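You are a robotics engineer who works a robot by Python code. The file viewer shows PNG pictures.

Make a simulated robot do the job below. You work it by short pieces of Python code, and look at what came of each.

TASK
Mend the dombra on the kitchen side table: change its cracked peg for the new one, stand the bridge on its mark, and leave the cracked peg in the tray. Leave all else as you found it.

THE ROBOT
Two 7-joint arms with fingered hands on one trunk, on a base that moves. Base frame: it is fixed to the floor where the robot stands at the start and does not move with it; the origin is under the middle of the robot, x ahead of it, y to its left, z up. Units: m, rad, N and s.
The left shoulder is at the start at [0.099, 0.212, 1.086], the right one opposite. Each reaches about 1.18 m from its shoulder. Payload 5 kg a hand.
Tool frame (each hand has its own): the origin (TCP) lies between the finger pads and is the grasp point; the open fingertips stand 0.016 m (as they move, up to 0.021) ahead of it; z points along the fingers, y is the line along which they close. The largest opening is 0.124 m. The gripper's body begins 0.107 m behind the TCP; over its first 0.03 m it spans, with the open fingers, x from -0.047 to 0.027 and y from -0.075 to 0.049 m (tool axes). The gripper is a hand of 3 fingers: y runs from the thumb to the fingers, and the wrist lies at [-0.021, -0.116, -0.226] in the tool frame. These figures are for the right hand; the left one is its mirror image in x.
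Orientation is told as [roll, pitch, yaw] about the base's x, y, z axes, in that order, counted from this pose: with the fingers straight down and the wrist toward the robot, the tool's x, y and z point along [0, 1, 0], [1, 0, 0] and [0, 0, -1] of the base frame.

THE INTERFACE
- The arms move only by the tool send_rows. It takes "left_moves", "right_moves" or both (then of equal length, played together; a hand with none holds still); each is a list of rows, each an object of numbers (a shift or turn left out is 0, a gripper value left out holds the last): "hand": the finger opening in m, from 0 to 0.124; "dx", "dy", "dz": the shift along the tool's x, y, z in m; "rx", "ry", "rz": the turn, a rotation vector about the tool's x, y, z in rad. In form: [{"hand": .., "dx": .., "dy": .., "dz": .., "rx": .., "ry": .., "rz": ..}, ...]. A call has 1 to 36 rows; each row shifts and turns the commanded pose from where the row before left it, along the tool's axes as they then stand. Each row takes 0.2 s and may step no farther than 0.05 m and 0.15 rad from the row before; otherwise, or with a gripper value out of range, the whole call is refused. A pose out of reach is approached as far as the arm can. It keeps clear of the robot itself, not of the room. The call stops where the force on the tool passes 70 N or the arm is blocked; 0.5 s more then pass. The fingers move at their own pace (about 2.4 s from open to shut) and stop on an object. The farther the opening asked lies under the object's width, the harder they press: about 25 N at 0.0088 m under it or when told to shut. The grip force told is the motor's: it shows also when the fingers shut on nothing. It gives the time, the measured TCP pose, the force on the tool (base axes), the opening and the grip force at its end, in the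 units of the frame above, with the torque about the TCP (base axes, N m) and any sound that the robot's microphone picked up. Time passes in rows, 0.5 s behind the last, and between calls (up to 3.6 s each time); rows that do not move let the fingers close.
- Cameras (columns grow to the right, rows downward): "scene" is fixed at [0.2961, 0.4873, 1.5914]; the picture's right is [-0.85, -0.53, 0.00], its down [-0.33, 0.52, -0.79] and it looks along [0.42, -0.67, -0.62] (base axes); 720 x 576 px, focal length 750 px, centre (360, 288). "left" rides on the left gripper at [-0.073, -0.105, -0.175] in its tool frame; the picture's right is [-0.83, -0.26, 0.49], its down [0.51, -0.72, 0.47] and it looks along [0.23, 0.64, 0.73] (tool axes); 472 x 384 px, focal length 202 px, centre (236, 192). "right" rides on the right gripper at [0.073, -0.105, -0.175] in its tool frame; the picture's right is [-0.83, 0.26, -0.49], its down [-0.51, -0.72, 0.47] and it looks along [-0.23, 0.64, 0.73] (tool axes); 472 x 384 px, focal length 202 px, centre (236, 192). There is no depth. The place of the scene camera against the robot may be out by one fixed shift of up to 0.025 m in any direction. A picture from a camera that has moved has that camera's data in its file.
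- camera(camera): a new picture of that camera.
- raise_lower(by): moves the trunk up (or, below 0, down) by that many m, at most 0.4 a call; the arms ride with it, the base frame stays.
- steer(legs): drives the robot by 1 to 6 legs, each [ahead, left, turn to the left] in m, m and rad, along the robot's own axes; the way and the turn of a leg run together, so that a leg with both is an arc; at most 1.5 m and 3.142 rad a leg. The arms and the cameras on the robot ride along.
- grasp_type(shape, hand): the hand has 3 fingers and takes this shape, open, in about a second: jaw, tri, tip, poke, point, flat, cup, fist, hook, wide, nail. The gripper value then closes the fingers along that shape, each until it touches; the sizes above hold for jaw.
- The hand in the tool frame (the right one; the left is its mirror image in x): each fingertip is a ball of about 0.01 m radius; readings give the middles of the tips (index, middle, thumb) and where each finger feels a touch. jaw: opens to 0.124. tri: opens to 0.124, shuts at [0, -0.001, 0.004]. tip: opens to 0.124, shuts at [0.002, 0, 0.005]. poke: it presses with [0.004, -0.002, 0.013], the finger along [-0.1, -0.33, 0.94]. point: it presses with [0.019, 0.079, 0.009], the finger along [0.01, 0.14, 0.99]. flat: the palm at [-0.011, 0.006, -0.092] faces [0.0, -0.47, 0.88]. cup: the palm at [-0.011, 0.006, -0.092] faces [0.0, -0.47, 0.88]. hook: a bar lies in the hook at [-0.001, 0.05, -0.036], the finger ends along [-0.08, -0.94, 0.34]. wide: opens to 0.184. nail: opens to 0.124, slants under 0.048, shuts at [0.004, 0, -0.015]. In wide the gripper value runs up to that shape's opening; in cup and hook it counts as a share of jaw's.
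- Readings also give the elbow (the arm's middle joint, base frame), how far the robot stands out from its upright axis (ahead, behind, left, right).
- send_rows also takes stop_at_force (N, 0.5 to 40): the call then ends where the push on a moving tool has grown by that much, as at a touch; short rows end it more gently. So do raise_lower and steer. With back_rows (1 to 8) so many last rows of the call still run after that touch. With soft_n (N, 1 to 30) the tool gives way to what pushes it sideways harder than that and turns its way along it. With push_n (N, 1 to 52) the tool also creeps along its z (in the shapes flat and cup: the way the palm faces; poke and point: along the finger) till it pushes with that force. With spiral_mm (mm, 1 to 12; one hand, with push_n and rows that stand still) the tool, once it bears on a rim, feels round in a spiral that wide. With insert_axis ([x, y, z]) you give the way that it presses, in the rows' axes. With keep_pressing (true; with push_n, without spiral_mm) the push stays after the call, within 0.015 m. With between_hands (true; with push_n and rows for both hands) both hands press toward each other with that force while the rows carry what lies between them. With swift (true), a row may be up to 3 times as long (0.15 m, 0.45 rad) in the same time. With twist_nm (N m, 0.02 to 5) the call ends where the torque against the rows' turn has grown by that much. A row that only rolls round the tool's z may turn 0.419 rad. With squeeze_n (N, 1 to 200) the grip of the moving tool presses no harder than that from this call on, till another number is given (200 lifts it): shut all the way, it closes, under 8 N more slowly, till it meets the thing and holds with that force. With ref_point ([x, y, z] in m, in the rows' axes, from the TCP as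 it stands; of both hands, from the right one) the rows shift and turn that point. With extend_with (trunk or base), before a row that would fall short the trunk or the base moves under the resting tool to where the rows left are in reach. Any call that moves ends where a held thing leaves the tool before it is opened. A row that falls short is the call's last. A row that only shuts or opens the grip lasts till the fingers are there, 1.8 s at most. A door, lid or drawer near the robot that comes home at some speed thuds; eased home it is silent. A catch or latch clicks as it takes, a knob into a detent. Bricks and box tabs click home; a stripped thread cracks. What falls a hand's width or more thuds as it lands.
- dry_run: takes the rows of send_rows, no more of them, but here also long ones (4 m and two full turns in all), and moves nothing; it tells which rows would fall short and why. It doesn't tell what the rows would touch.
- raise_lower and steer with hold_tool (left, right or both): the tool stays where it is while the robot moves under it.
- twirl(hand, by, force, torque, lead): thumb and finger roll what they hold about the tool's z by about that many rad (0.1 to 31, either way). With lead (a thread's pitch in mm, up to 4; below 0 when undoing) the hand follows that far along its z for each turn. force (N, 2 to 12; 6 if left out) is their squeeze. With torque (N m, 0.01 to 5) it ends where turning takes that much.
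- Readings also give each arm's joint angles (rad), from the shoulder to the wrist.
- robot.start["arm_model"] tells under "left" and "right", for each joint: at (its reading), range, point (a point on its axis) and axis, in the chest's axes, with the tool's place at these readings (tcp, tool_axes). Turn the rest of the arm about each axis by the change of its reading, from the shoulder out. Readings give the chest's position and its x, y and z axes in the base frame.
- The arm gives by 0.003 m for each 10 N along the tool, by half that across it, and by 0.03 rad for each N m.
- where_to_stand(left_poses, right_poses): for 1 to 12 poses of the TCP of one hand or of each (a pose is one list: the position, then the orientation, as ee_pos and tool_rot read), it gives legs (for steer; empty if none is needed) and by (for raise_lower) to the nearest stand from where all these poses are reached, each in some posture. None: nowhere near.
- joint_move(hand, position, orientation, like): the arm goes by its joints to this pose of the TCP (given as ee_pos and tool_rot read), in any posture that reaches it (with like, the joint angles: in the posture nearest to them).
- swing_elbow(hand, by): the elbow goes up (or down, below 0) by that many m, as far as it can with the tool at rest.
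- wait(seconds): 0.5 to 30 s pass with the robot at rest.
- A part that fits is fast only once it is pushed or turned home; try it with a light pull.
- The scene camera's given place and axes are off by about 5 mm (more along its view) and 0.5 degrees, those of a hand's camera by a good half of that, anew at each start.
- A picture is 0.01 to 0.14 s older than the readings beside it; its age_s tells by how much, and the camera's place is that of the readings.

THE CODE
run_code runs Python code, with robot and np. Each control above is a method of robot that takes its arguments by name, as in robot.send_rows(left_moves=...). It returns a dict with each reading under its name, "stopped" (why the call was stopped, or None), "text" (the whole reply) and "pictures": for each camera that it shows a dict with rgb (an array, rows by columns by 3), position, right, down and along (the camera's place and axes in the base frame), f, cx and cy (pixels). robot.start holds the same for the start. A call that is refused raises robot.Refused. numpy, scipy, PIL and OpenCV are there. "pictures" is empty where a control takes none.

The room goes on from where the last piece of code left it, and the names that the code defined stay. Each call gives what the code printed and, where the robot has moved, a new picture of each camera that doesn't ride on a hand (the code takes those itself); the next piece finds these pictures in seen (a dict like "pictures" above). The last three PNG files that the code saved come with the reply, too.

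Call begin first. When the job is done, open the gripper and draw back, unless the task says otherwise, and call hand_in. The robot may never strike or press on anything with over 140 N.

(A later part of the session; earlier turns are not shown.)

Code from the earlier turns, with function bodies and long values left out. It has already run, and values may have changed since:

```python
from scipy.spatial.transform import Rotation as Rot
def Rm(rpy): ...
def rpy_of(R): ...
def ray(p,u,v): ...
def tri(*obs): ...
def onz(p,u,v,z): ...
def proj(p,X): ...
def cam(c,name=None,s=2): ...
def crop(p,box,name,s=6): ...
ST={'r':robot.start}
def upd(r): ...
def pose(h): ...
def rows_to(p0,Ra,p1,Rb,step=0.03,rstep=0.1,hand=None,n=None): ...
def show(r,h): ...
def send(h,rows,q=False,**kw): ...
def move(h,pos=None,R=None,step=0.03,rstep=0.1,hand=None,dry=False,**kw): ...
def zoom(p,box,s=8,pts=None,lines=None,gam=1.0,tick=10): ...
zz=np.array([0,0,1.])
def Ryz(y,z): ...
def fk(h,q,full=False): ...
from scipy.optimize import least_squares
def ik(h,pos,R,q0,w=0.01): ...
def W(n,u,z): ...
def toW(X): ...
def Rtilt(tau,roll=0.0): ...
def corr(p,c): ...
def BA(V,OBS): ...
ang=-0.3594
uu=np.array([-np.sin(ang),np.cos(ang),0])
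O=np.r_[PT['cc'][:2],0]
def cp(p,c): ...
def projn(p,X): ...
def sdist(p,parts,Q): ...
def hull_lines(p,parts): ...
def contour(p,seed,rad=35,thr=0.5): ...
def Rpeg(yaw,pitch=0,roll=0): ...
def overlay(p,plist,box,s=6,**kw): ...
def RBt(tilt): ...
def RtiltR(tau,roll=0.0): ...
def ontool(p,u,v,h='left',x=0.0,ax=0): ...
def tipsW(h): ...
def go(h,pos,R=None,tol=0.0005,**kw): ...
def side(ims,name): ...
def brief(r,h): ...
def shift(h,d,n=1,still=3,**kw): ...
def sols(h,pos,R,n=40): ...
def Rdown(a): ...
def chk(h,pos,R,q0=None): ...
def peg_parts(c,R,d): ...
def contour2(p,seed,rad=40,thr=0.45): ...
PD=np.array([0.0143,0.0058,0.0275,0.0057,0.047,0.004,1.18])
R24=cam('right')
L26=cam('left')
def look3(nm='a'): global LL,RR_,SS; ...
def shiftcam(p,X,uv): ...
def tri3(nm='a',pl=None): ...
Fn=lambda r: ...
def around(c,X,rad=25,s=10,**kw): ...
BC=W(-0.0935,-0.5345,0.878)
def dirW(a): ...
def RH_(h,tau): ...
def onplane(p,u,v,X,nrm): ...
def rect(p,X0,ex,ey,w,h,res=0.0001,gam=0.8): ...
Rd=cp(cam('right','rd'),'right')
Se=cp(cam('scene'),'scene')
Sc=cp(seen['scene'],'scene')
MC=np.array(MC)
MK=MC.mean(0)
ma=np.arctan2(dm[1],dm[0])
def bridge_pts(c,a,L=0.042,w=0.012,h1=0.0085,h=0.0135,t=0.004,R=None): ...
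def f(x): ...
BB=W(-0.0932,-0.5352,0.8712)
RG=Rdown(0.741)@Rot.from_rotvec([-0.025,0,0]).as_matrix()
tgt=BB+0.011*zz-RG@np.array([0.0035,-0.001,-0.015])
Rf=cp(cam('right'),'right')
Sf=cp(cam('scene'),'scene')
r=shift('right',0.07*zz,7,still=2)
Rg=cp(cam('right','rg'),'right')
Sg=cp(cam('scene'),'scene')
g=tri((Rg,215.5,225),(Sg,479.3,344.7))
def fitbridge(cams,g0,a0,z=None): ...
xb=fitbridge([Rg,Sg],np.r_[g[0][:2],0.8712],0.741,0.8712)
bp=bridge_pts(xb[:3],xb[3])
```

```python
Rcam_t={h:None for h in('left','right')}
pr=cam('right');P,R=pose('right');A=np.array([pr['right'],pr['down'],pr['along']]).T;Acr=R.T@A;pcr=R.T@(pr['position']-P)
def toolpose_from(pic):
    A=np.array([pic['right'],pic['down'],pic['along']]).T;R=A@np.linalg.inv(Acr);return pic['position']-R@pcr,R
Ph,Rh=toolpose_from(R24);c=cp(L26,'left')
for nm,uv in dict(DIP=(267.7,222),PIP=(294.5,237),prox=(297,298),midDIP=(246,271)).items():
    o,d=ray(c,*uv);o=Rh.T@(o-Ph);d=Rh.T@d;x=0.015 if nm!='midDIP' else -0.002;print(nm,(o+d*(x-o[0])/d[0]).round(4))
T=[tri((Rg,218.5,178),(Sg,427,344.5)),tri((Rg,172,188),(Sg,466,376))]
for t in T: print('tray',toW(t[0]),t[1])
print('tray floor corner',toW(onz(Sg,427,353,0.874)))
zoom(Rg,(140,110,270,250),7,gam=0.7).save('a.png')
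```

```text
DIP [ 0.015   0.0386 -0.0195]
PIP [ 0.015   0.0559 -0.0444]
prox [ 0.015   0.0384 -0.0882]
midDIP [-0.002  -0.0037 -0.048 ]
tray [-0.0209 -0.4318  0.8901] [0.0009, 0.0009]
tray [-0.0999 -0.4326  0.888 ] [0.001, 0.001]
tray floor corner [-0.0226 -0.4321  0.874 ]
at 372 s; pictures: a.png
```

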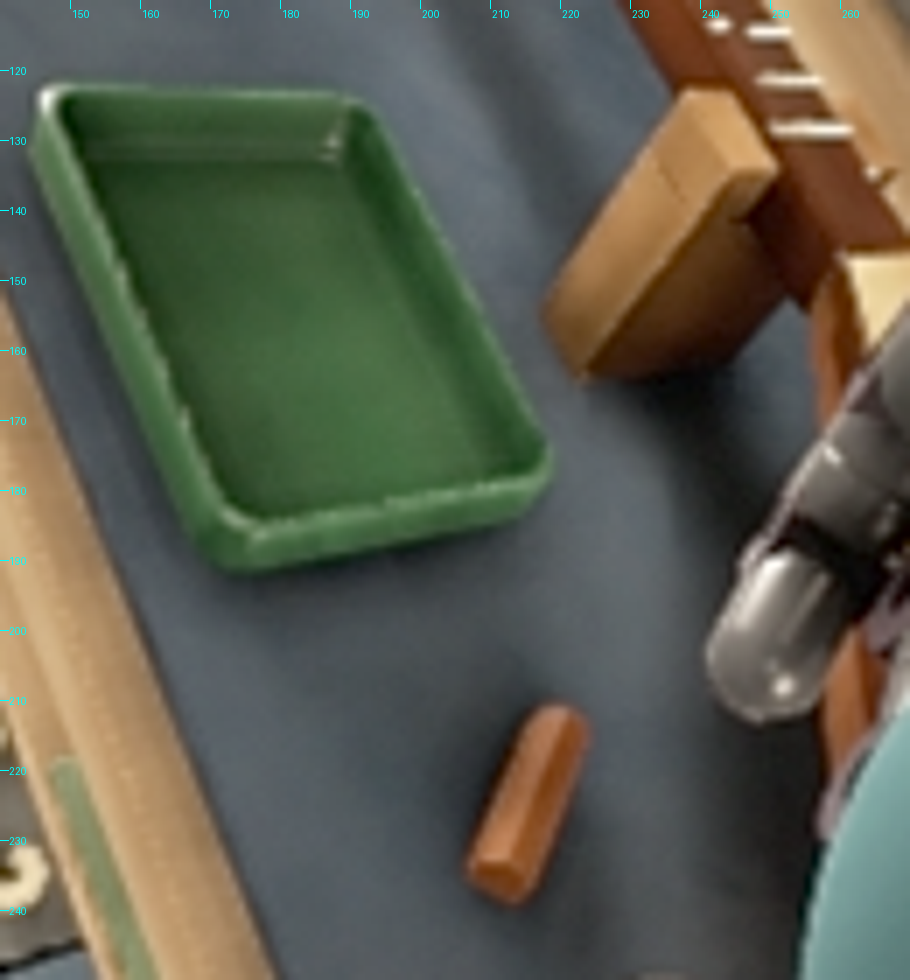

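```python
BB=xb[:3].copy();ba=0.738
RG=Rdown(ba)@Rot.from_rotvec([0,-0.3,0]).as_matrix()@Rot.from_rotvec([-0.025,0,0]).as_matrix()
tgt=BB+0.011*zz-RG@np.array([0.0035,-0.001,-0.015]);print(toW(tgt),toW(O+RG[:,2]));chk('right',tgt,RG)
r=move('right',W(-0.095,-0.49,0.99),RG,step=0.015,rstep=0.06);print(r['right_joint angles'])
for dd in (0.12,0.09,0.06,0.04,0.022):
    r=move('right',tgt-dd*RG[:,2],RG,step=0.01,stop_at_force=4,q=True);brief(r,'right');print('   err',(np.array(r['right_ee_pos'])-(tgt-dd*RG[:,2])).round(4),r['right_joint angles'])
    if r['stopped']: break
Rf=cp(cam('right'),'right');Sf=cp(cam('scene'),'scene')
bp=bridge_pts(BB,ba)
side([around(c,BB,50,7,lines=hull_lines(c,[bp]),gam=0.7,pts=tipsW('right')) for c in (Rf,Sf)],'a')
```

```text
[-0.0491 -0.506   0.869 ] [ 0.2173 -0.2017 -0.955 ]
right [-0.0491 -0.506   0.869 ] [-0.48  2.    0.53  2.39  0.5  -0.93  1.19] 0.0 elb [-0.22 -0.94  1.31] wr [-0.17 -0.55  1.09]
t 373.2 stop None | right [0.5401, -0.2821, 0.9793] [-0.196, -0.02, 0.39] F [0.5, -0.2, -0.5] T [0.05, -0.01, -0.01] w 0.0478 g 0.2
[-0.017, 1.925, 0.374, 2.51, 0.902, -0.909, 0.993]
t 374.8 None W [-0.0767 -0.4802  0.9841] Fnuz [ 0.2 -0.2  0.5] Tnuz [-0.03 -0.01  0.02] w 0.0478 g 0.1 None []
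   err [-0.0009  0.002   0.0005] [-0.134, 2.091, 0.475, 2.492, 0.826, -0.967, 1.143]
t 376.4 None W [-0.0681 -0.4887  0.9552] Fnuz [-0.4  0.6 -0.3] Tnuz [-0.03 -0.01  0.01] w 0.0478 g 0.0 None []
   err [ 0.0002 -0.0009  0.0003] [-0.202, 2.068, 0.456, 2.477, 0.716, -0.953, 1.166]
t 378.1 None W [-0.0617 -0.4925  0.9264] Fnuz [0.3 0.7 0.1] Tnuz [ 0.01  0.01 -0.01] w 0.0478 g 0.1 None []
   err [0.0009 0.0011 0.0001] [-0.278, 2.063, 0.454, 2.456, 0.63, -0.948, 1.204]
t 379.3 None W [-0.0577 -0.4978  0.9059] Fnuz [-0.1  0.4  0. ] Tnuz [-0.01 -0.01  0.02] w 0.0478 g 0.1 None []
   err [ 0.0002  0.0001 -0.0013] [-0.316, 2.047, 0.442, 2.435, 0.583, -0.92, 1.203]
t 380.4 None W [-0.0541 -0.5018  0.8906] Fnuz [-0.3 -0.1  0. ] Tnuz [ 0.02  0.01 -0.02] w 0.0478 g 0.0 None []
   err [-0.0003 -0.0001  0.0006] [-0.358, 2.042, 0.442, 2.419, 0.538, -0.911, 1.218]
at 380 s; pictures: scene, a.png
```

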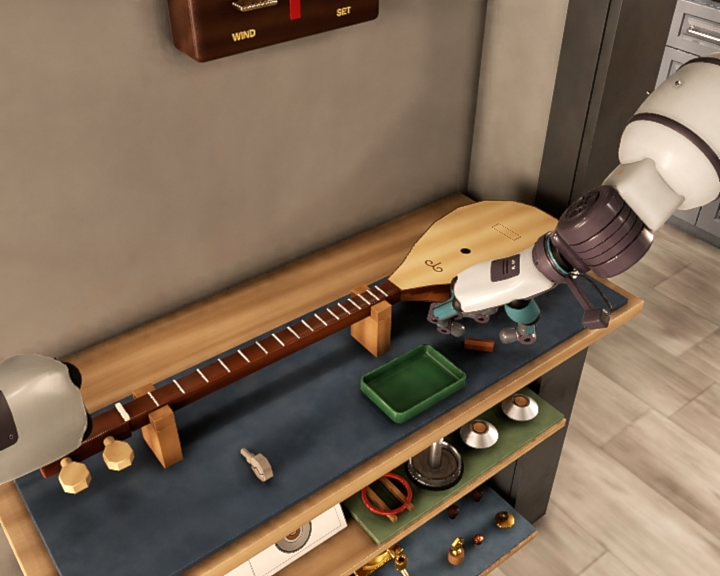

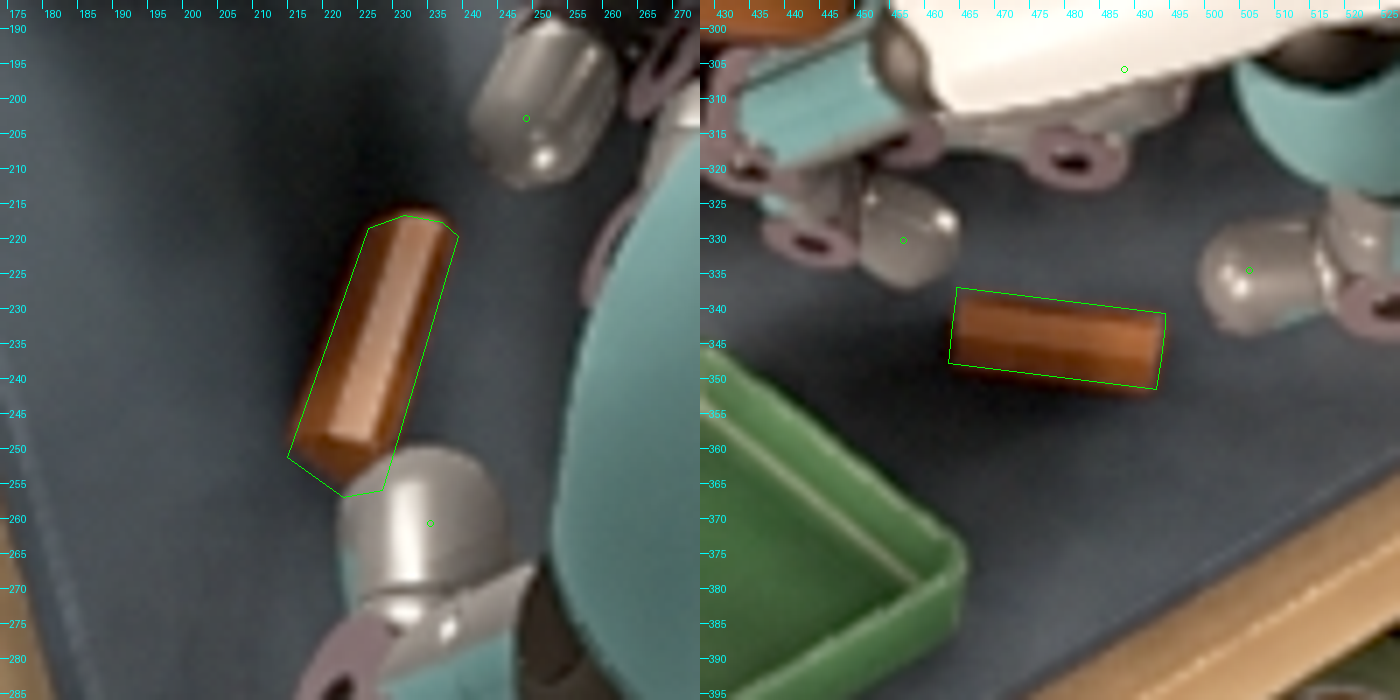

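```python
r=shift('right',0.017*RG[:,2]+0.0004*RG[:,0],6,still=3,stop_at_force=4)
for i in range(8):
    r=shift('right',-0.0012*zz+(0.0004*dirW(ba-np.pi/2) if i<3 else 0),1,still=3,stop_at_force=5)
    if r['stopped'] or r['right_mean force'][2]>1.0: break
print([toW(t) for t in tipsW('right')],toW(BB),[round((t-BB)@dirW(ba+np.pi/2),4) for t in tipsW('right')])
Rf=cp(cam('right'),'right');Sf=cp(cam('scene'),'scene')
side([around(c,BB,50,7,lines=hull_lines(c,[bp]),gam=0.7,pts=tipsW('right')) for c in (Rf,Sf)],'a')
```

```text
t 382.4 None W [-0.0491 -0.5043  0.8738] Fnuz [-0.3  0.1 -0.1] Tnuz [-0.01  0.02  0.04] w 0.0478 g 0.1 None []
t 383.4 None W [-0.0498 -0.5048  0.873 ] Fnuz [-0.1 -0.1  0.2] Tnuz [-0.01 -0.01  0.03] w 0.0478 g 0.0 None []
t 384.4 None W [-0.0509 -0.5047  0.8722] Fnuz [ 0.2 -0.1  0.3] Tnuz [-0.05  0.    0.  ] w 0.0478 g 0.1 None []
t 385.4 None W [-0.0507 -0.5061  0.8708] Fnuz [-0.3 -0.1  0. ] Tnuz [0.   0.   0.01] w 0.0478 g 0.0 None []
t 386.4 None W [-0.0506 -0.5059  0.8712] Fnuz [-0.2 -0.1  1.1] Tnuz [ 0.03 -0.04 -0.05] w 0.0474 g 0.0 [[0.0082, 0.0287, -0.0044], None, None] []
[array([-0.032 , -0.4785,  0.8835]), array([-0.0579, -0.5073,  0.9301]), array([-0.0815, -0.524 ,  0.8846])] [-0.0553 -0.5012  0.8712] [np.float64(0.0011), np.float64(-0.0028), np.float64(0.0007)]
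at 386 s; pictures: scene, a.png
```

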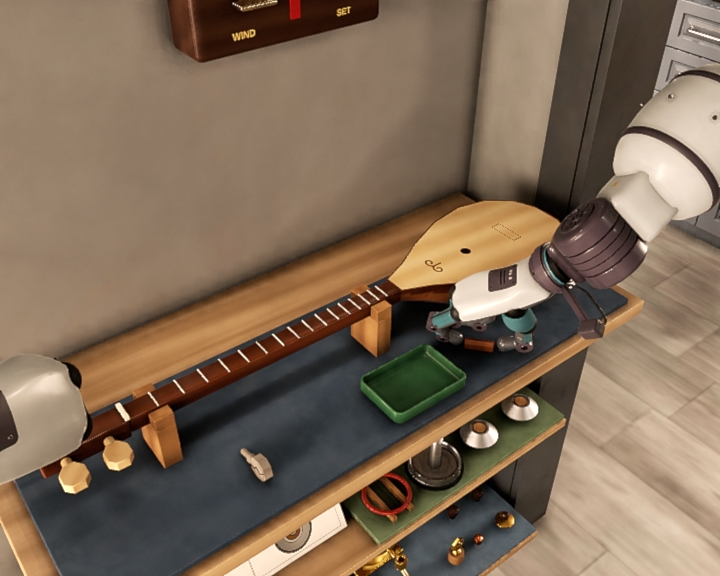

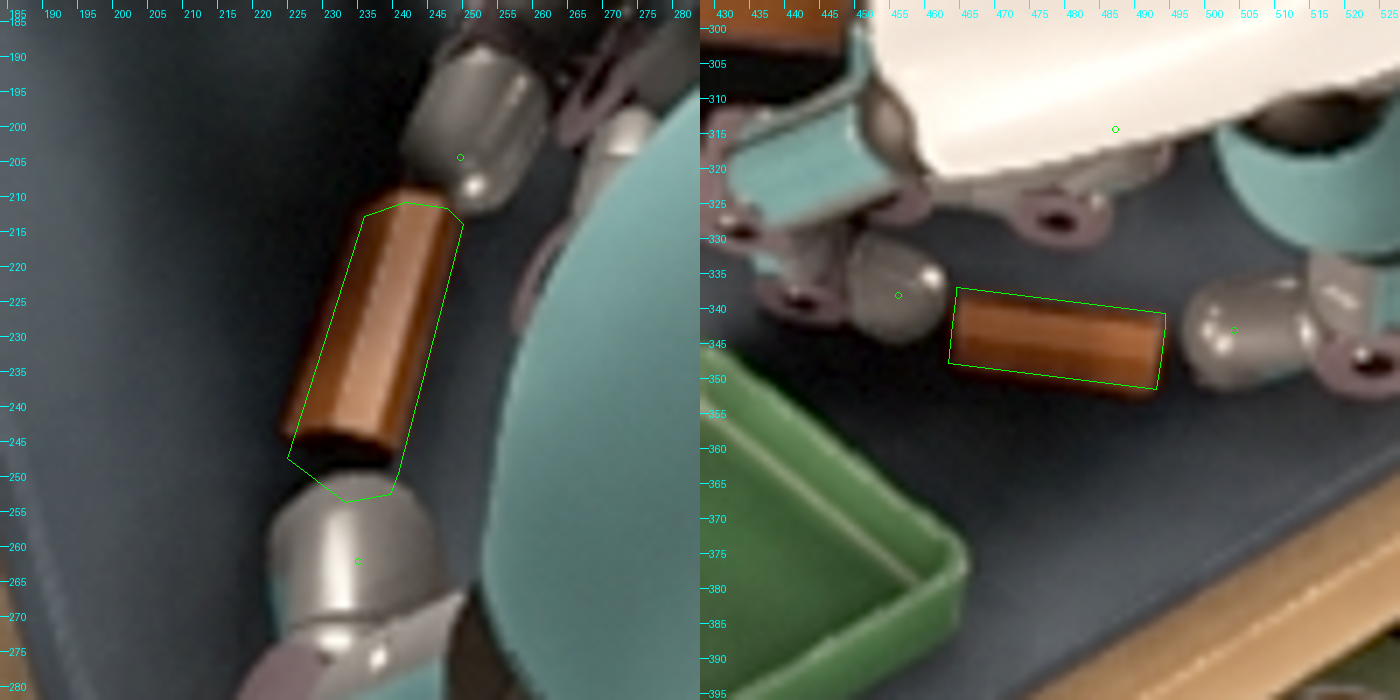

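```python
P,R=pose('right')
r=send('right',[dict(rx=-0.012,dy=0.001),{'hand':0.0},{},{}],q=True,squeeze_n=4);brief(r,'right');print(r['right_fingertips'])
Rf=cp(cam('right'),'right');Sf=cp(cam('scene'),'scene')
side([around(c,BB,50,7,gam=0.7) for c in (Rf,Sf)],'a')
```

```text
t 388.3 None W [-0.0506 -0.5046  0.8684] Fnuz [ 0.4 -0.2  1.2] Tnuz [0.01 0.05 0.03] w 0.0348 g 3.0 [[0.0048, 0.0202, -0.013], None, [0.0044, -0.0212, -0.0148]] []
[[0.004, 0.0274, -0.0146], [-0.0129, -0.0043, -0.0662], [0.0036, -0.0292, -0.0162]]
at 388 s; pictures: scene, a.png
```

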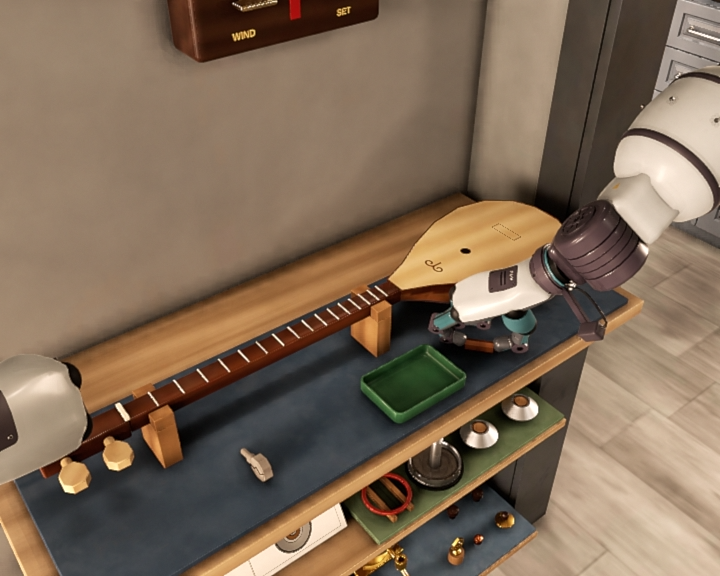

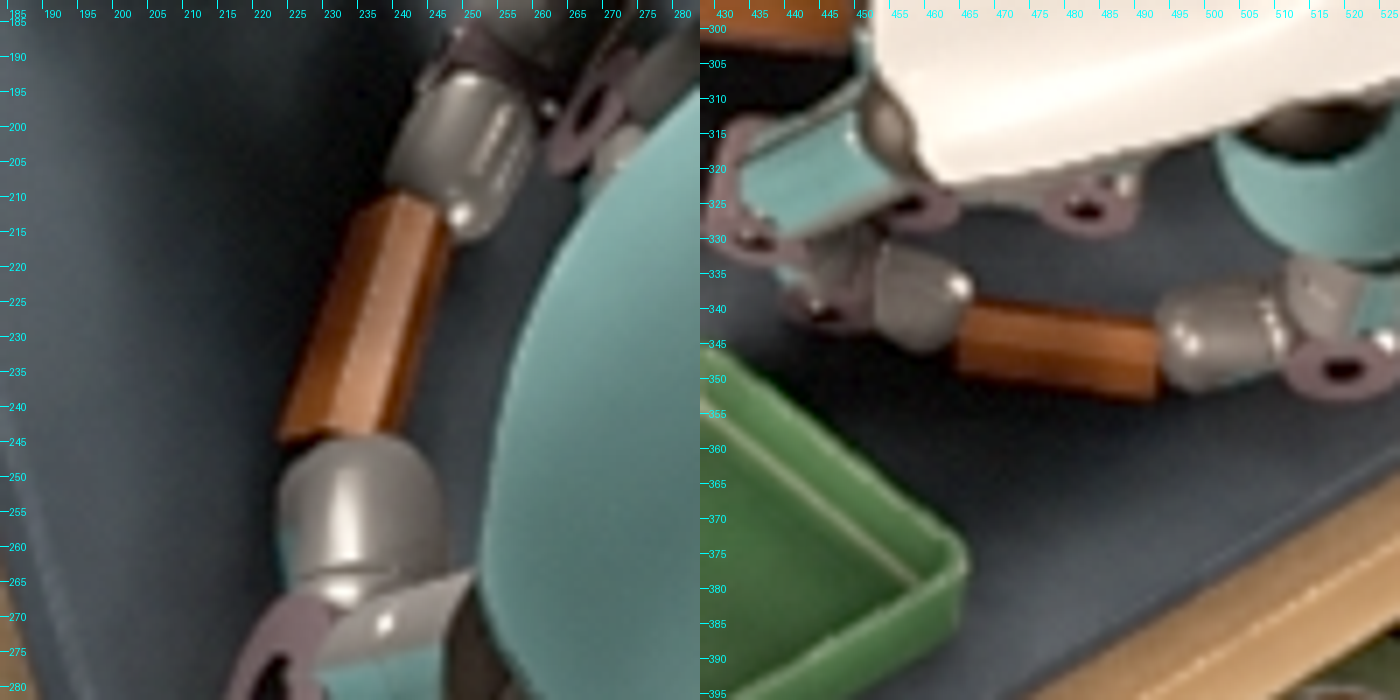

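```python
GB=pose('right');RB0=cp(cam('right'),'right')
r=shift('right',0.004*zz,2,still=3)
r=shift('right',-0.025*dirW(0.5),6,still=3,stop_at_force=4)
r=upd(robot.wait(seconds=2));brief(r,'right');print(r['right_joint angles'])
Rf=cp(cam('right'),'right');Sf=cp(cam('scene'),'scene')
side([zoom(RB0,(200,185,280,275),7,gam=0.7),zoom(Rf,(200,185,280,275),7,gam=0.7),zoom(Sf,(450,310,540,390),7,gam=0.7)],'a')
```

```text
t 389.4 None W [-0.048  -0.5059  0.8728] Fnuz [0.1 0.  0.3] Tnuz [-0.03 -0.04  0.04] w 0.0346 g 3.1 [[0.0042, 0.0198, -0.015], None, [0.0035, -0.0201, -0.0167]] []
t 391.4 None W [-0.07   -0.5174  0.8742] Fnuz [-0.   0.3  0.3] Tnuz [0.02 0.04 0.01] w 0.0343 g 3.4 [[0.0041, 0.0195, -0.0154], None, [0.0016, -0.0205, -0.016]] []
t 393.4 None W [-0.0702 -0.5175  0.8742] Fnuz [-0.  -0.  -0.1] Tnuz [0.01 0.03 0.01] w 0.0343 g 3.0 [[0.0047, 0.0193, -0.0146], None, [0.0022, -0.0207, -0.0158]] []
[-0.38, 1.983, 0.414, 2.452, 0.449, -0.937, 1.223]
at 393 s; pictures: scene, a.png
```

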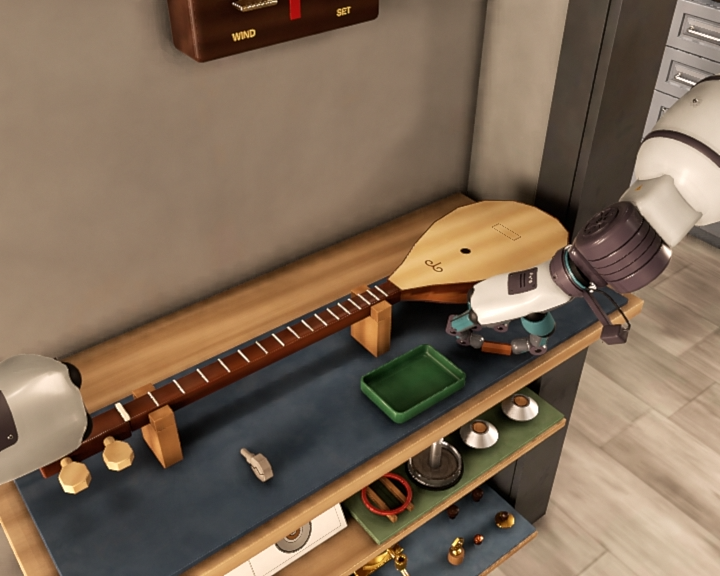

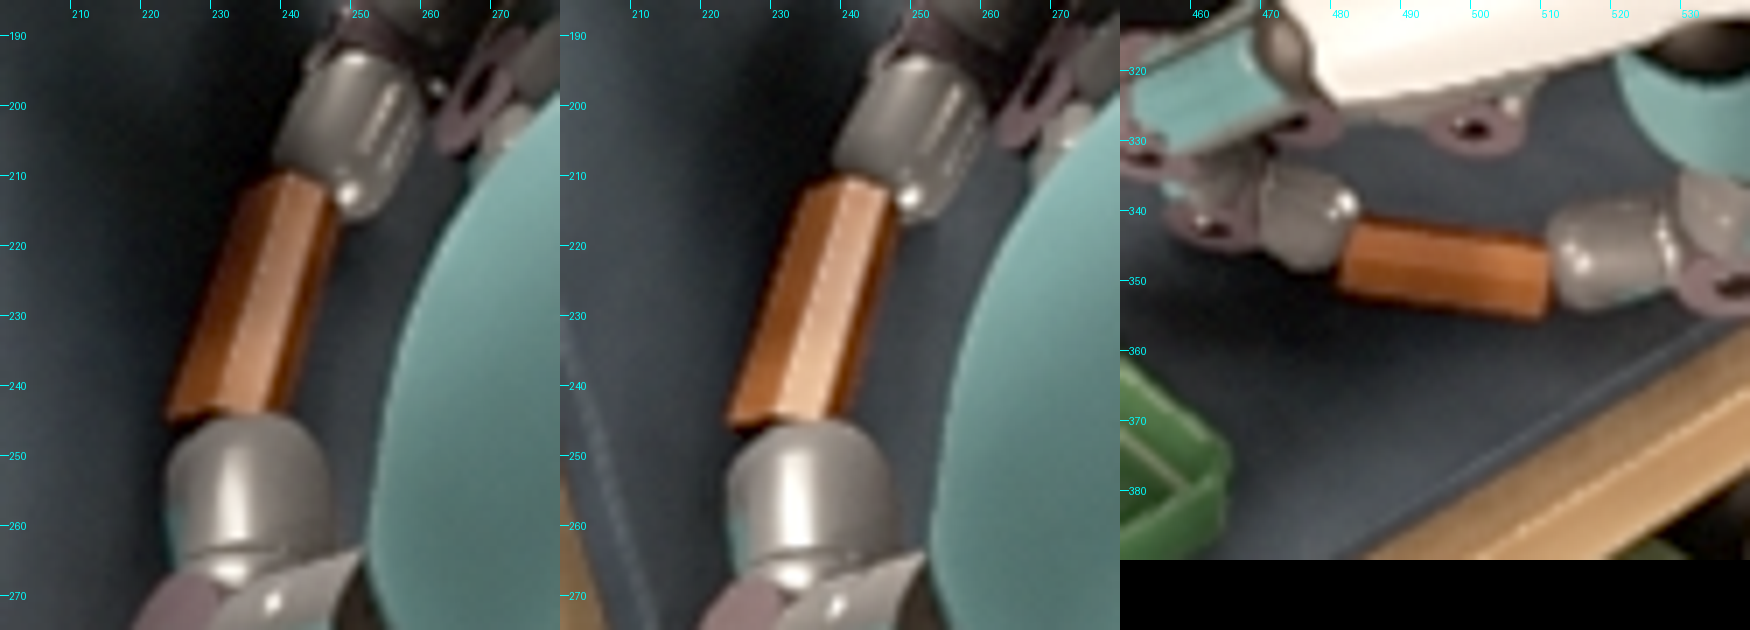

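```python
Pg,Rg_=GB;Rb_t=Rg_.T@Rpeg(ang+0.738);foot_t=Rg_.T@(BB-Pg);print(foot_t)
foot_t=np.array([0.0036,-0.0006,-0.0153])+Rb_t@np.array([0,0,-0.011]);print(foot_t)
RP=Rpeg(ang+ma)@Rb_t.T;PP=MK-RP@foot_t;print(toW(PP));chk('right',PP,RP)
r=send('right',[{'hand':0.0},{}],q=True,squeeze_n=5);brief(r,'right')
move('right',W(-0.072,-0.492,0.985),step=0.01,dry=True)
r=move('right',W(-0.072,-0.492,0.985),step=0.01,stop_at_force=4,q=True);brief(r,'right');print(r['right_joint angles'])
move('right',W(-0.01,-0.53,0.99),step=0.015,dry=True)
r=move('right',W(-0.01,-0.53,0.99),step=0.012,q=True);brief(r,'right');print(r['right_joint angles'])
move('right',PP+0.03*zz,RP,step=0.012,rstep=0.06,dry=True)
```

```text
[ 0.00461787 -0.00106118 -0.00444051]
[ 0.00685923 -0.00098492 -0.00480099]
[ 0.0435 -0.6521  0.9564]
right [ 0.0435 -0.6521  0.9564] [-0.18  1.89  0.46  2.23  0.84 -1.29  1.33] 0.0 elb [-0.27 -0.98  1.32] wr [-0.08 -0.61  1.17]
t 393.9 None W [-0.0702 -0.5175  0.8742] Fnuz [ 0.7 -0.1  0.3] Tnuz [-0.02 -0.02  0.  ] w 0.0343 g 2.4 [[0.0039, 0.019, -0.0148], None, [0.0014, -0.0211, -0.0161]] []
every row is in reach
right fingertips at the last pose, as now bent (base frame): [[0.585, -0.257, 0.998], [0.555, -0.27, 1.05], [0.532, -0.279, 0.998]]
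t 398.9 None W [-0.0732 -0.4914  0.9844] Fnuz [ 0.  -0.3  0.3] Tnuz [ 0.03 -0.02  0.03] w 0.0345 g 2.8 [[0.0035, 0.0195, -0.015], None, [0.002, -0.0209, -0.016]] []
[-0.101, 2.047, 0.435, 2.498, 0.798, -0.955, 1.112]
every row is in reach
right fingertips at the last pose, as now bent (base frame): [[0.63, -0.315, 1.003], [0.6, -0.329, 1.056], [0.578, -0.337, 1.003]]
t 400.7 None W [-0.0095 -0.5303  0.9893] Fnuz [0.2 0.1 0.3] Tnuz [-0.   -0.02 -0.03] w 0.0345 g 2.9 [[0.0042, 0.0191, -0.0145], None, [0.002, -0.0212, -0.0166]] []
[-0.017, 1.984, 0.346, 2.358, 0.89, -0.841, 0.901]
every row is in reach
right fingertips at the last pose, as now bent (base frame): [[0.643, -0.467, 1.0], [0.612, -0.457, 1.052], [0.589, -0.447, 1.0]]
at 401 s; pictures: scene
```

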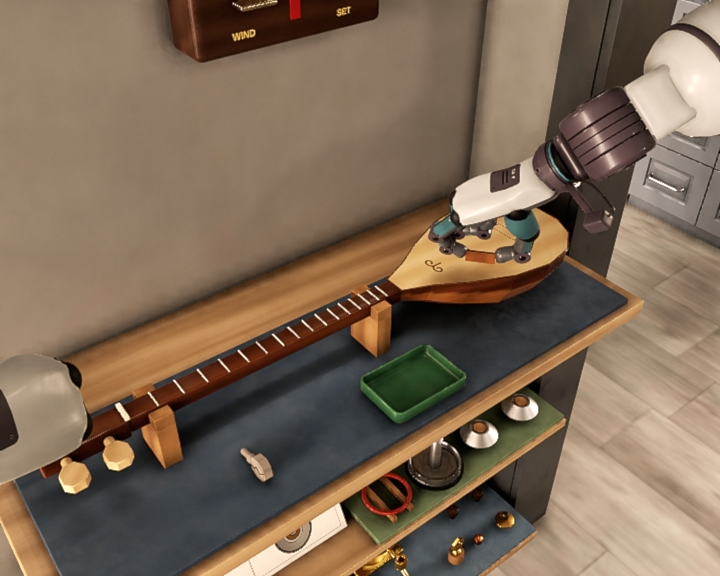

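```python
r=move('right',PP+0.03*zz,RP,step=0.012,rstep=0.06,q=True);brief(r,'right');print(r['right_joint angles'])
r=move('right',PP+0.007*zz,RP,step=0.005,stop_at_force=3,q=True);brief(r,'right')
r=upd(robot.wait(seconds=0.6))
def viewB(nm='a',model=True):
    global Rf,Sf
    Rf=cp(cam('right'),'right');Sf=cp(cam('scene'),'scene');P,R=pose('right')
    b=bridge_pts(P+R@foot_t,0,L=0.0405,R=R@Rb_t);print('foot',toW(P+R@foot_t))
    ML=[np.r_[MC,MC[:1]]]
    side([around(c,MK+0.006*zz,35,11,gam=0.8) for c in (Rf,Sf)],nm)
    if model: side([around(c,MK+0.006*zz,35,11,gam=0.8,lines=hull_lines(c,[b])+ML) for c in (Rf,Sf)],nm+'2')
viewB()
```

```text
t 403.9 None W [ 0.0432 -0.6513  0.9864] Fnuz [ 0.3 -0.1 -0.2] Tnuz [ 0.   -0.01 -0.02] w 0.0345 g 3.0 [[0.004, 0.0197, -0.0152], None, [0.0019, -0.021, -0.0163]] []
[-0.024, 1.962, 0.332, 2.232, 0.923, -1.253, 1.337]
t 405.3 None W [ 0.044  -0.6531  0.9638] Fnuz [ 0.5 -0.5 -0.3] Tnuz [ 0.03  0.02 -0.04] w 0.0345 g 2.7 [[0.0035, 0.0187, -0.0148], None, [0.0024, -0.0213, -0.0164]] []
foot [ 0.0427 -0.6451  0.9665]
at 406 s; pictures: scene, a.png, a2.png
```

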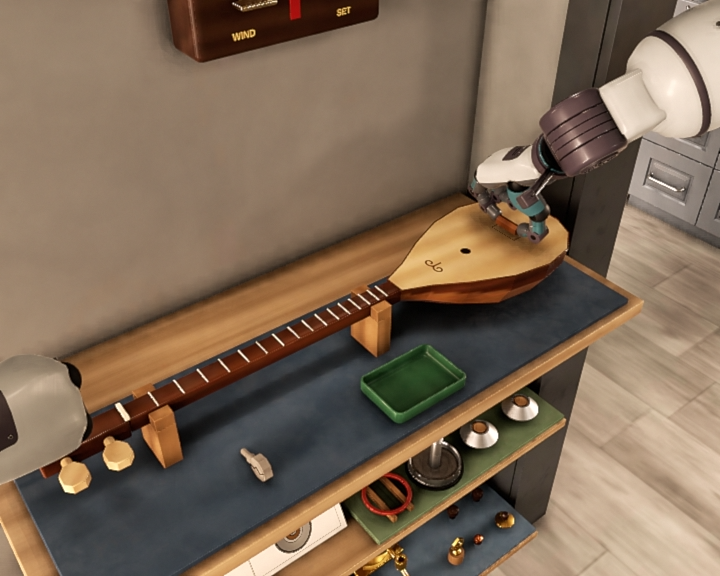

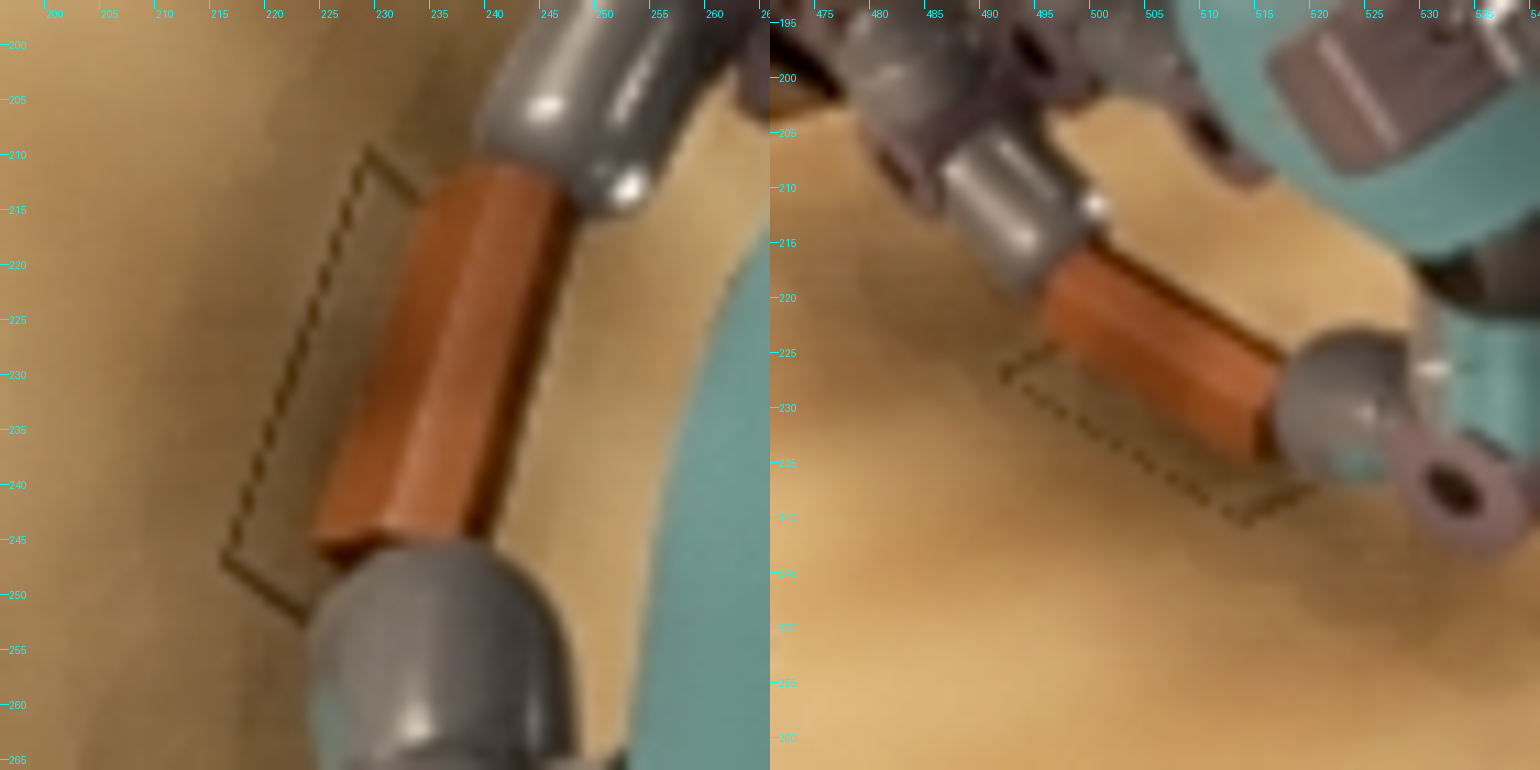

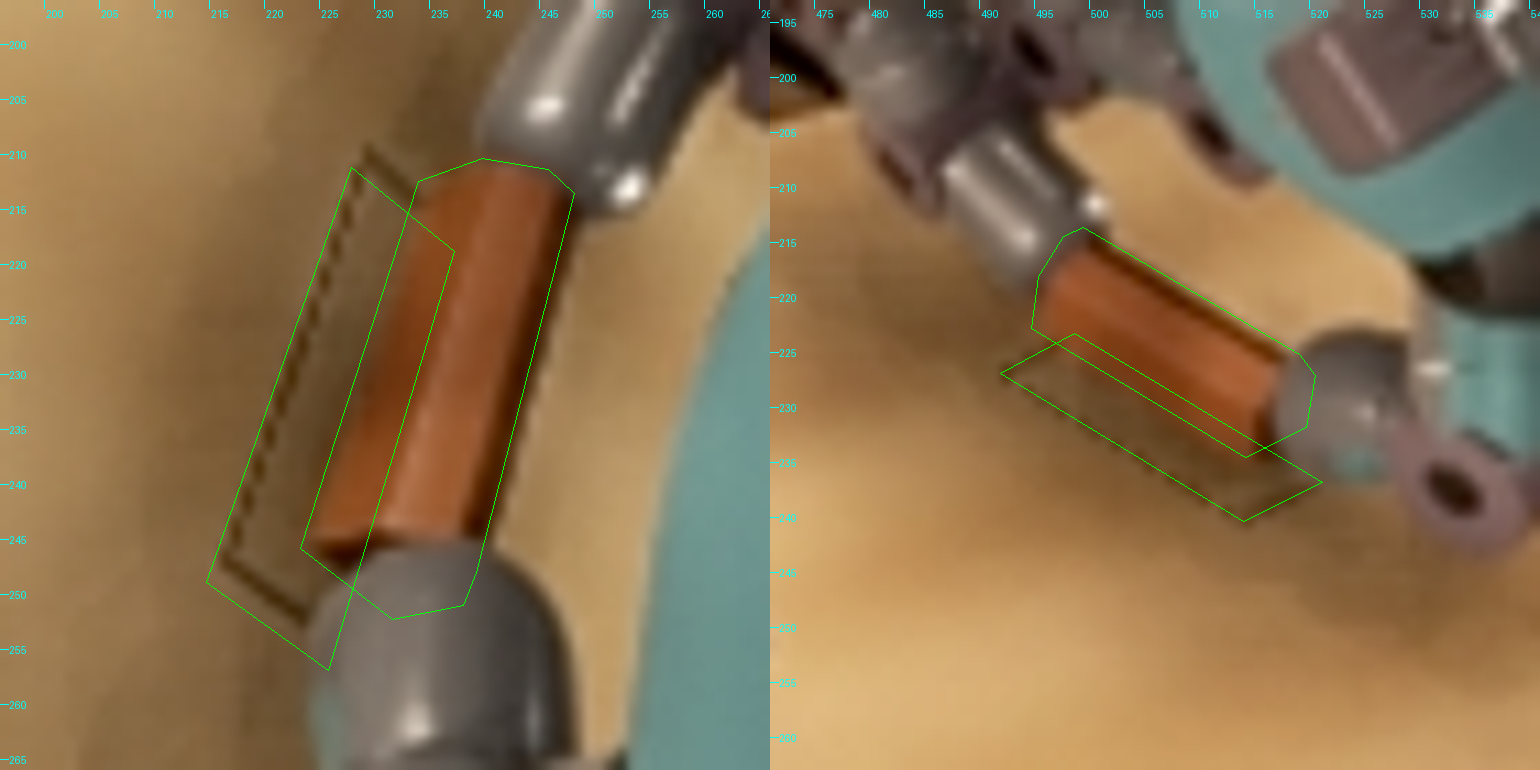

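```python
cR=shiftcam(Rf,(MC[0]+MC[3])/2,((229.3+216.2)/2,(209.5+247)/2));cS=shiftcam(Sf,(MC[0]+MC[3])/2,((492+514.2)/2,(227+240.5)/2))
print(proj(cR,MC[0]),proj(cR,MC[3]))
a,e=tri((cR,224.2,245.3),(cS,515,235));print(toW(a),e)
b,e=tri((cR,234.5,213.5),(cS,495.5,223));print(toW(b),e)
want=toW(MK)+np.array([-0.0202,0.006,0]);print('want near corner',want)
```

```text
[228.85875938 210.8317716 ] [215.65425615 248.48246935]
[ 0.0229 -0.6401  0.9655] [0.0005, 0.0005]
[ 0.0614 -0.639   0.9668] [0.0006, 0.0006]
want near corner [ 0.0221 -0.6382  0.959 ]
at 406 s; pictures: none, as the robot has not moved
```

```python
r=shift('right',0.0012*uu-0.004*zz,3,still=3,stop_at_force=3)
for i in range(8):
    r=shift('right',-0.0009*zz,1,still=4,stop_at_force=3)
    if r['stopped'] or r['right_mean force'][2]>0.6: break
viewB(model=False)
```

```text
t 407.3 None W [ 0.044  -0.6506  0.9596] Fnuz [0.1 0.4 0.2] Tnuz [-0.01  0.01 -0.03] w 0.0345 g 3.0 [[0.004, 0.0192, -0.0149], None, [0.0019, -0.0209, -0.0158]] []
t 408.5 None W [ 0.0431 -0.6502  0.9594] Fnuz [ 0.1 -0.2  0.1] Tnuz [ 0.01  0.03 -0.03] w 0.0345 g 2.9 [[0.0044, 0.0187, -0.0147], None, [0.0024, -0.0217, -0.0155]] []
t 409.7 None W [ 0.0435 -0.6503  0.957 ] Fnuz [-0.2  0.1  0.2] Tnuz [ 0.02 -0.02  0.  ] w 0.0345 g 2.7 [[0.0039, 0.0194, -0.0152], None, [0.0016, -0.0205, -0.0162]] []
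t 410.9 None W [ 0.0449 -0.6525  0.9569] Fnuz [-0.   0.   0.3] Tnuz [ 0.02 -0.    0.04] w 0.0345 g 2.9 [[0.004, 0.0195, -0.0147], None, [0.0025, -0.0208, -0.0148]] []
t 412.1 None W [ 0.0448 -0.6501  0.9559] Fnuz [-0.4 -0.3  1.8] Tnuz [0.02 0.02 0.03] w 0.0345 g 3.4 [[0.0036, 0.019, -0.0148], None, [0.0038, -0.0214, -0.0136]] []
foot [ 0.0436 -0.6421  0.9584]
at 412 s; pictures: scene, a.png
```

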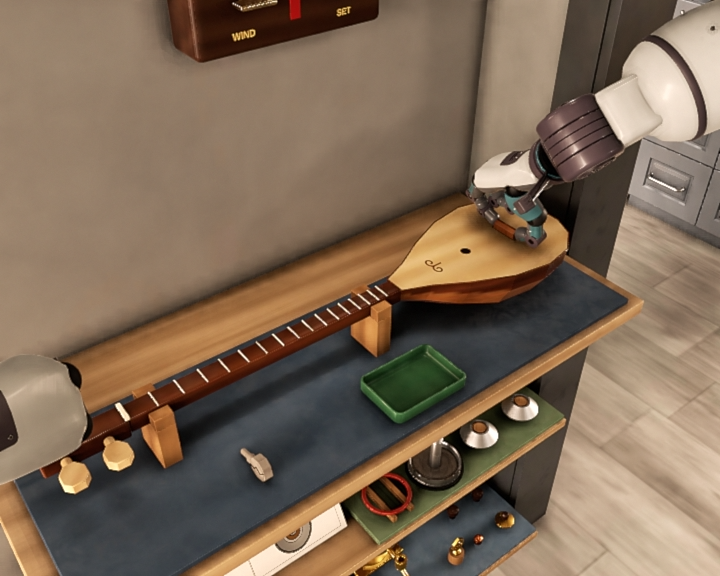

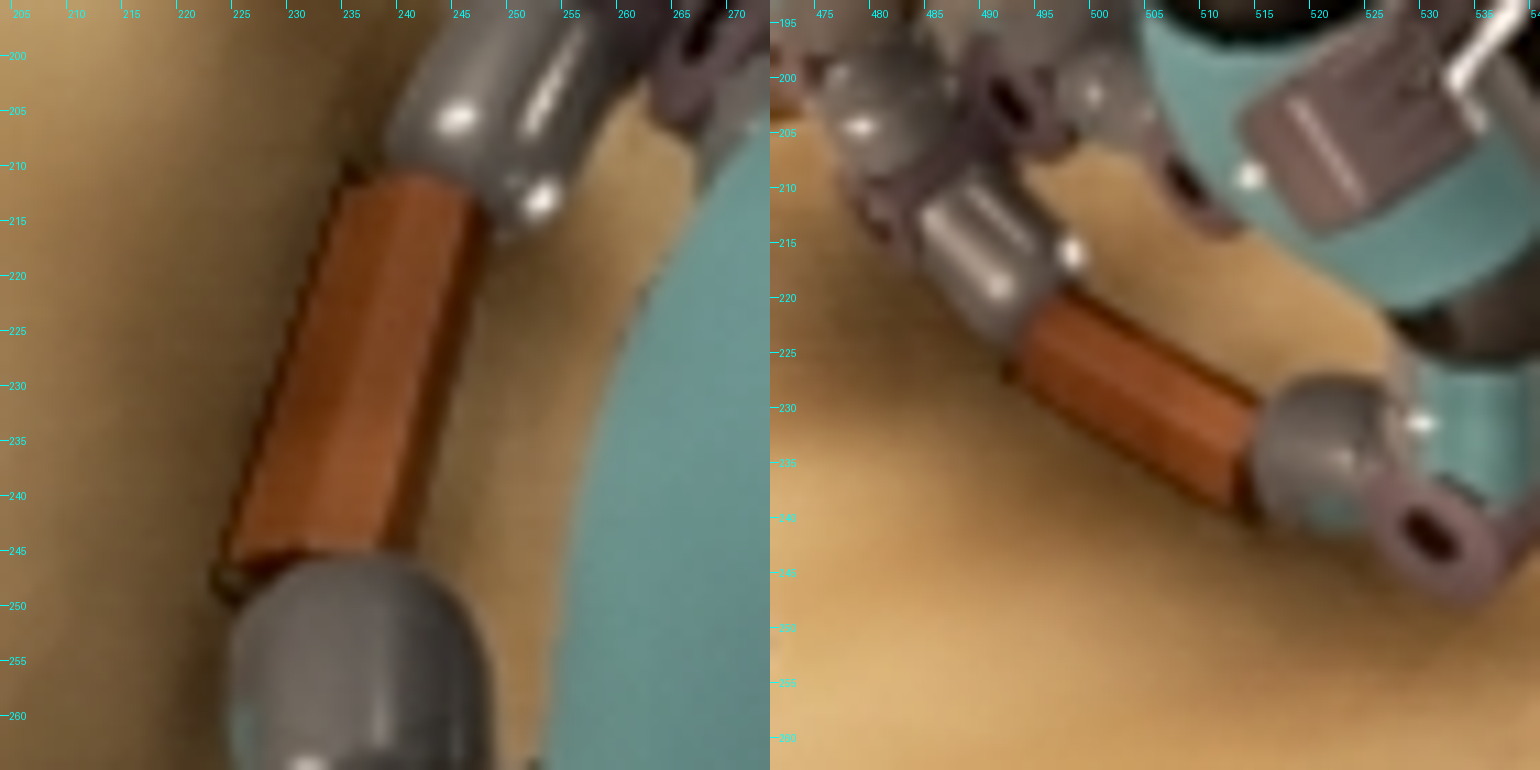

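```python
r=shift('right',0.0025*zz,1,still=1)
r=shift('right',-0.0009*uu,1,still=1)
r=shift('right',-0.0021*zz,2,still=4,stop_at_force=4)
if r['right_mean force'][2]<0.4: r=shift('right',-0.0005*zz,1,still=4,stop_at_force=4)
r=send('right',[{'hand':0.046},{},{},{}],q=True);brief(r,'right')
r=shift('right',0.03*zz,6,still=0)
r=shift('right',0.03*zz-0.02*uu,3,still=2)
viewB(model=False)
```

```text
t 412.8 None W [ 0.0448 -0.6508  0.959 ] Fnuz [-0.6 -1.3 -0.4] Tnuz [-0.02 -0.02  0.02] w 0.0345 g 3.4 [[0.0038, 0.0193, -0.0158], None, [0.0023, -0.0211, -0.016]] []
t 413.3 None W [ 0.0436 -0.651   0.9582] Fnuz [-0.5 -0.4 -0.2] Tnuz [-0.02 -0.01  0.03] w 0.0345 g 2.6 [[0.0035, 0.0203, -0.0145], None, [0.0027, -0.0209, -0.0164]] []
t 414.7 None W [ 0.044  -0.6515  0.9559] Fnuz [0.1 0.2 0.7] Tnuz [ 0.02 -0.02 -0.04] w 0.0347 g 2.6 [[0.0039, 0.02, -0.015], None, [0.0048, -0.021, -0.0143]] []
t 416.5 None W [ 0.044  -0.6515  0.9559] Fnuz [ 0.4 -0.   0.7] Tnuz [-0.02  0.   -0.02] w 0.0463 g 0.0 None []
t 418.1 None W [ 0.0456 -0.6517  0.9859] Fnuz [ 0.5 -0.1 -0.3] Tnuz [0.02 0.02 0.03] w 0.0472 g 0.0 None []
t 419.2 None W [ 0.044  -0.6709  1.0165] Fnuz [-0.  -0.2  0. ] Tnuz [-0.02  0.02 -0.03] w 0.0472 g 0.0 None []
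foot [ 0.0429 -0.6629  1.019 ]
at 419 s; pictures: scene, a.png
```

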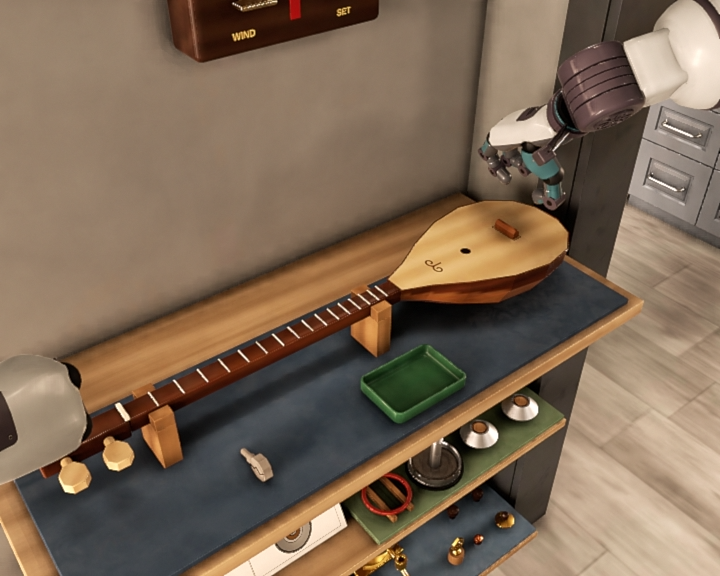

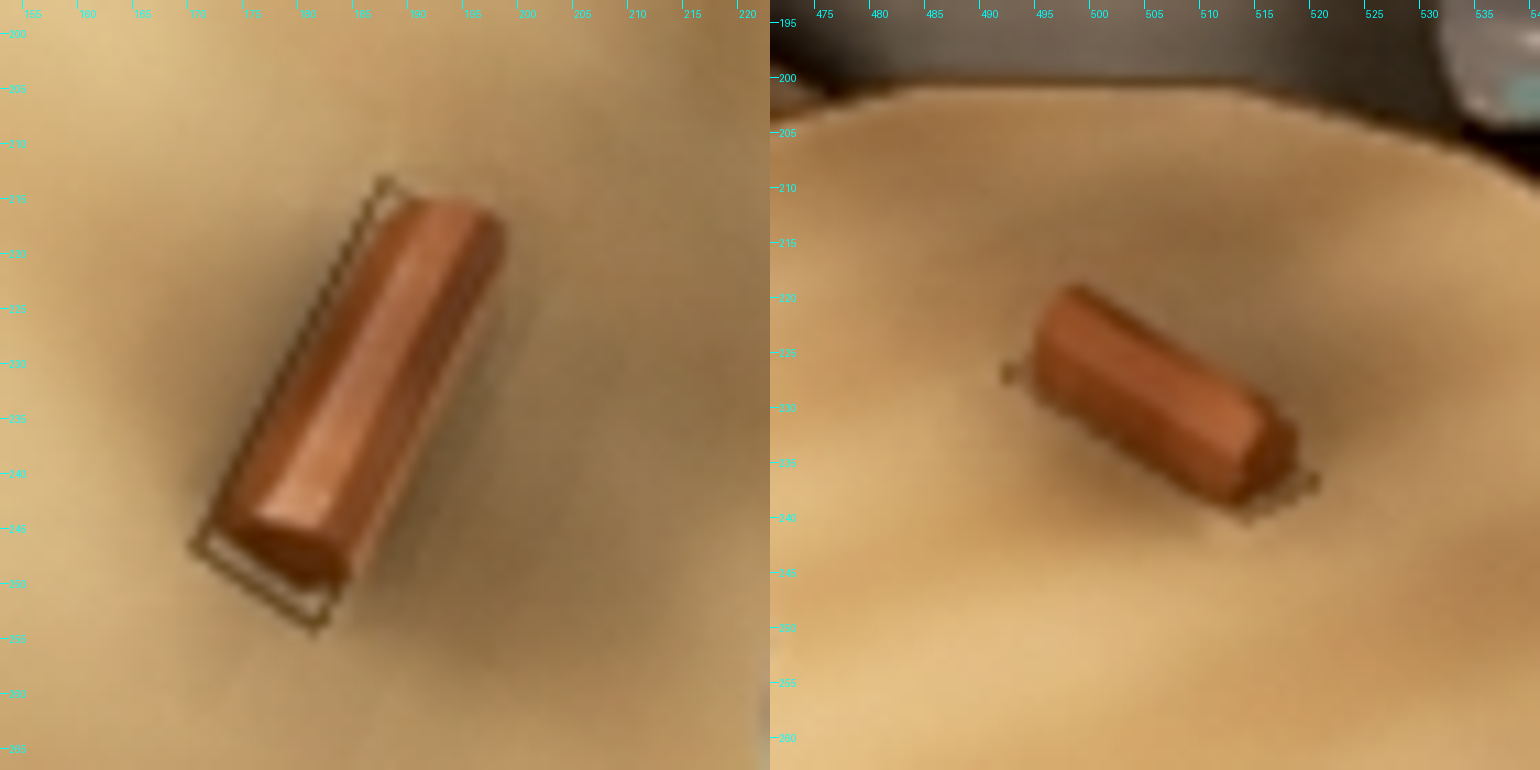

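```python
r=move('right',W(0.01,-0.66,1.10),Rdown(0.7),step=0.02);print(r['right_joint angles'],toW(r['right_elbow']))
r=move('left',W(-0.08,-0.05,1.04),Rtilt(0.8));print(r['left_joint angles'],toW(r['left_elbow']))
Lk=cp(cam('left'),'left');Sk=cp(seen['scene'],'scene');Rk=cp(cam('right'),'right')
g=W(-0.063,-0.14,0.886)
def cpeg(x): return peg_parts(x[:3],Rpeg(ang+x[3],x[4],np.pi/2),PD)
x0=np.r_[g,0,0.25]
side([around(c,g,35,7,lines=hull_lines(c,cpeg(x0)),gam=0.8) for c in (Lk,Sk,Rg)],'a')
chk('left',g,Rtilt(0.5))
RT=Rot.from_rotvec(zz*1.1).as_matrix()@Rtilt(0.5);chk('left',W(-0.062,-0.39,0.892),RT);chk('left',W(-0.062,-0.39,0.95),RT)
```

```text
t 421.4 stop None | right [0.5808, -0.4618, 1.1] [0.001, -0.003, 0.346] F [0.2, 0.5, 0.1] T [0.01, 0.04, 0.02] w 0.0472 g 0.1
[0.508, 1.386, 0.387, 2.105, 1.508, -1.358, 0.15] [-0.3532 -1.033   1.1409]
t 423.5 stop None | left [0.7107, 0.1397, 1.041] [0.799, -0.001, -1.925] F [-0.5, 0.3, 0.5] T [-0.01, -0.01, -0.01] w 0.0297 g 0.1
[1.194, 0.744, -0.386, 2.04, 1.484, -1.293, -1.367] [-0.5709  0.1771  0.9587]
left [-0.063 -0.14   0.886] [ 1.17  0.59 -0.62  1.91  1.33 -1.35 -1.25] 0.0 elb [-0.53  0.12  0.91] wr [-0.15 -0.02  1.09]
left [-0.062 -0.39   0.892] [ 1.06 -0.04 -0.93  2.03 -0.09 -1.77 -0.05] 0.0 elb [-0.43 -0.16  0.82] wr [-0.21 -0.42  1.1 ]
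left [-0.062 -0.39   0.95 ] [ 1.17 -0.06 -0.92  2.05 -0.01 -1.88 -0.02] 0.0 elb [-0.39 -0.15  0.86] wr [-0.21 -0.42  1.16]
at 423 s; pictures: scene, a.png
```

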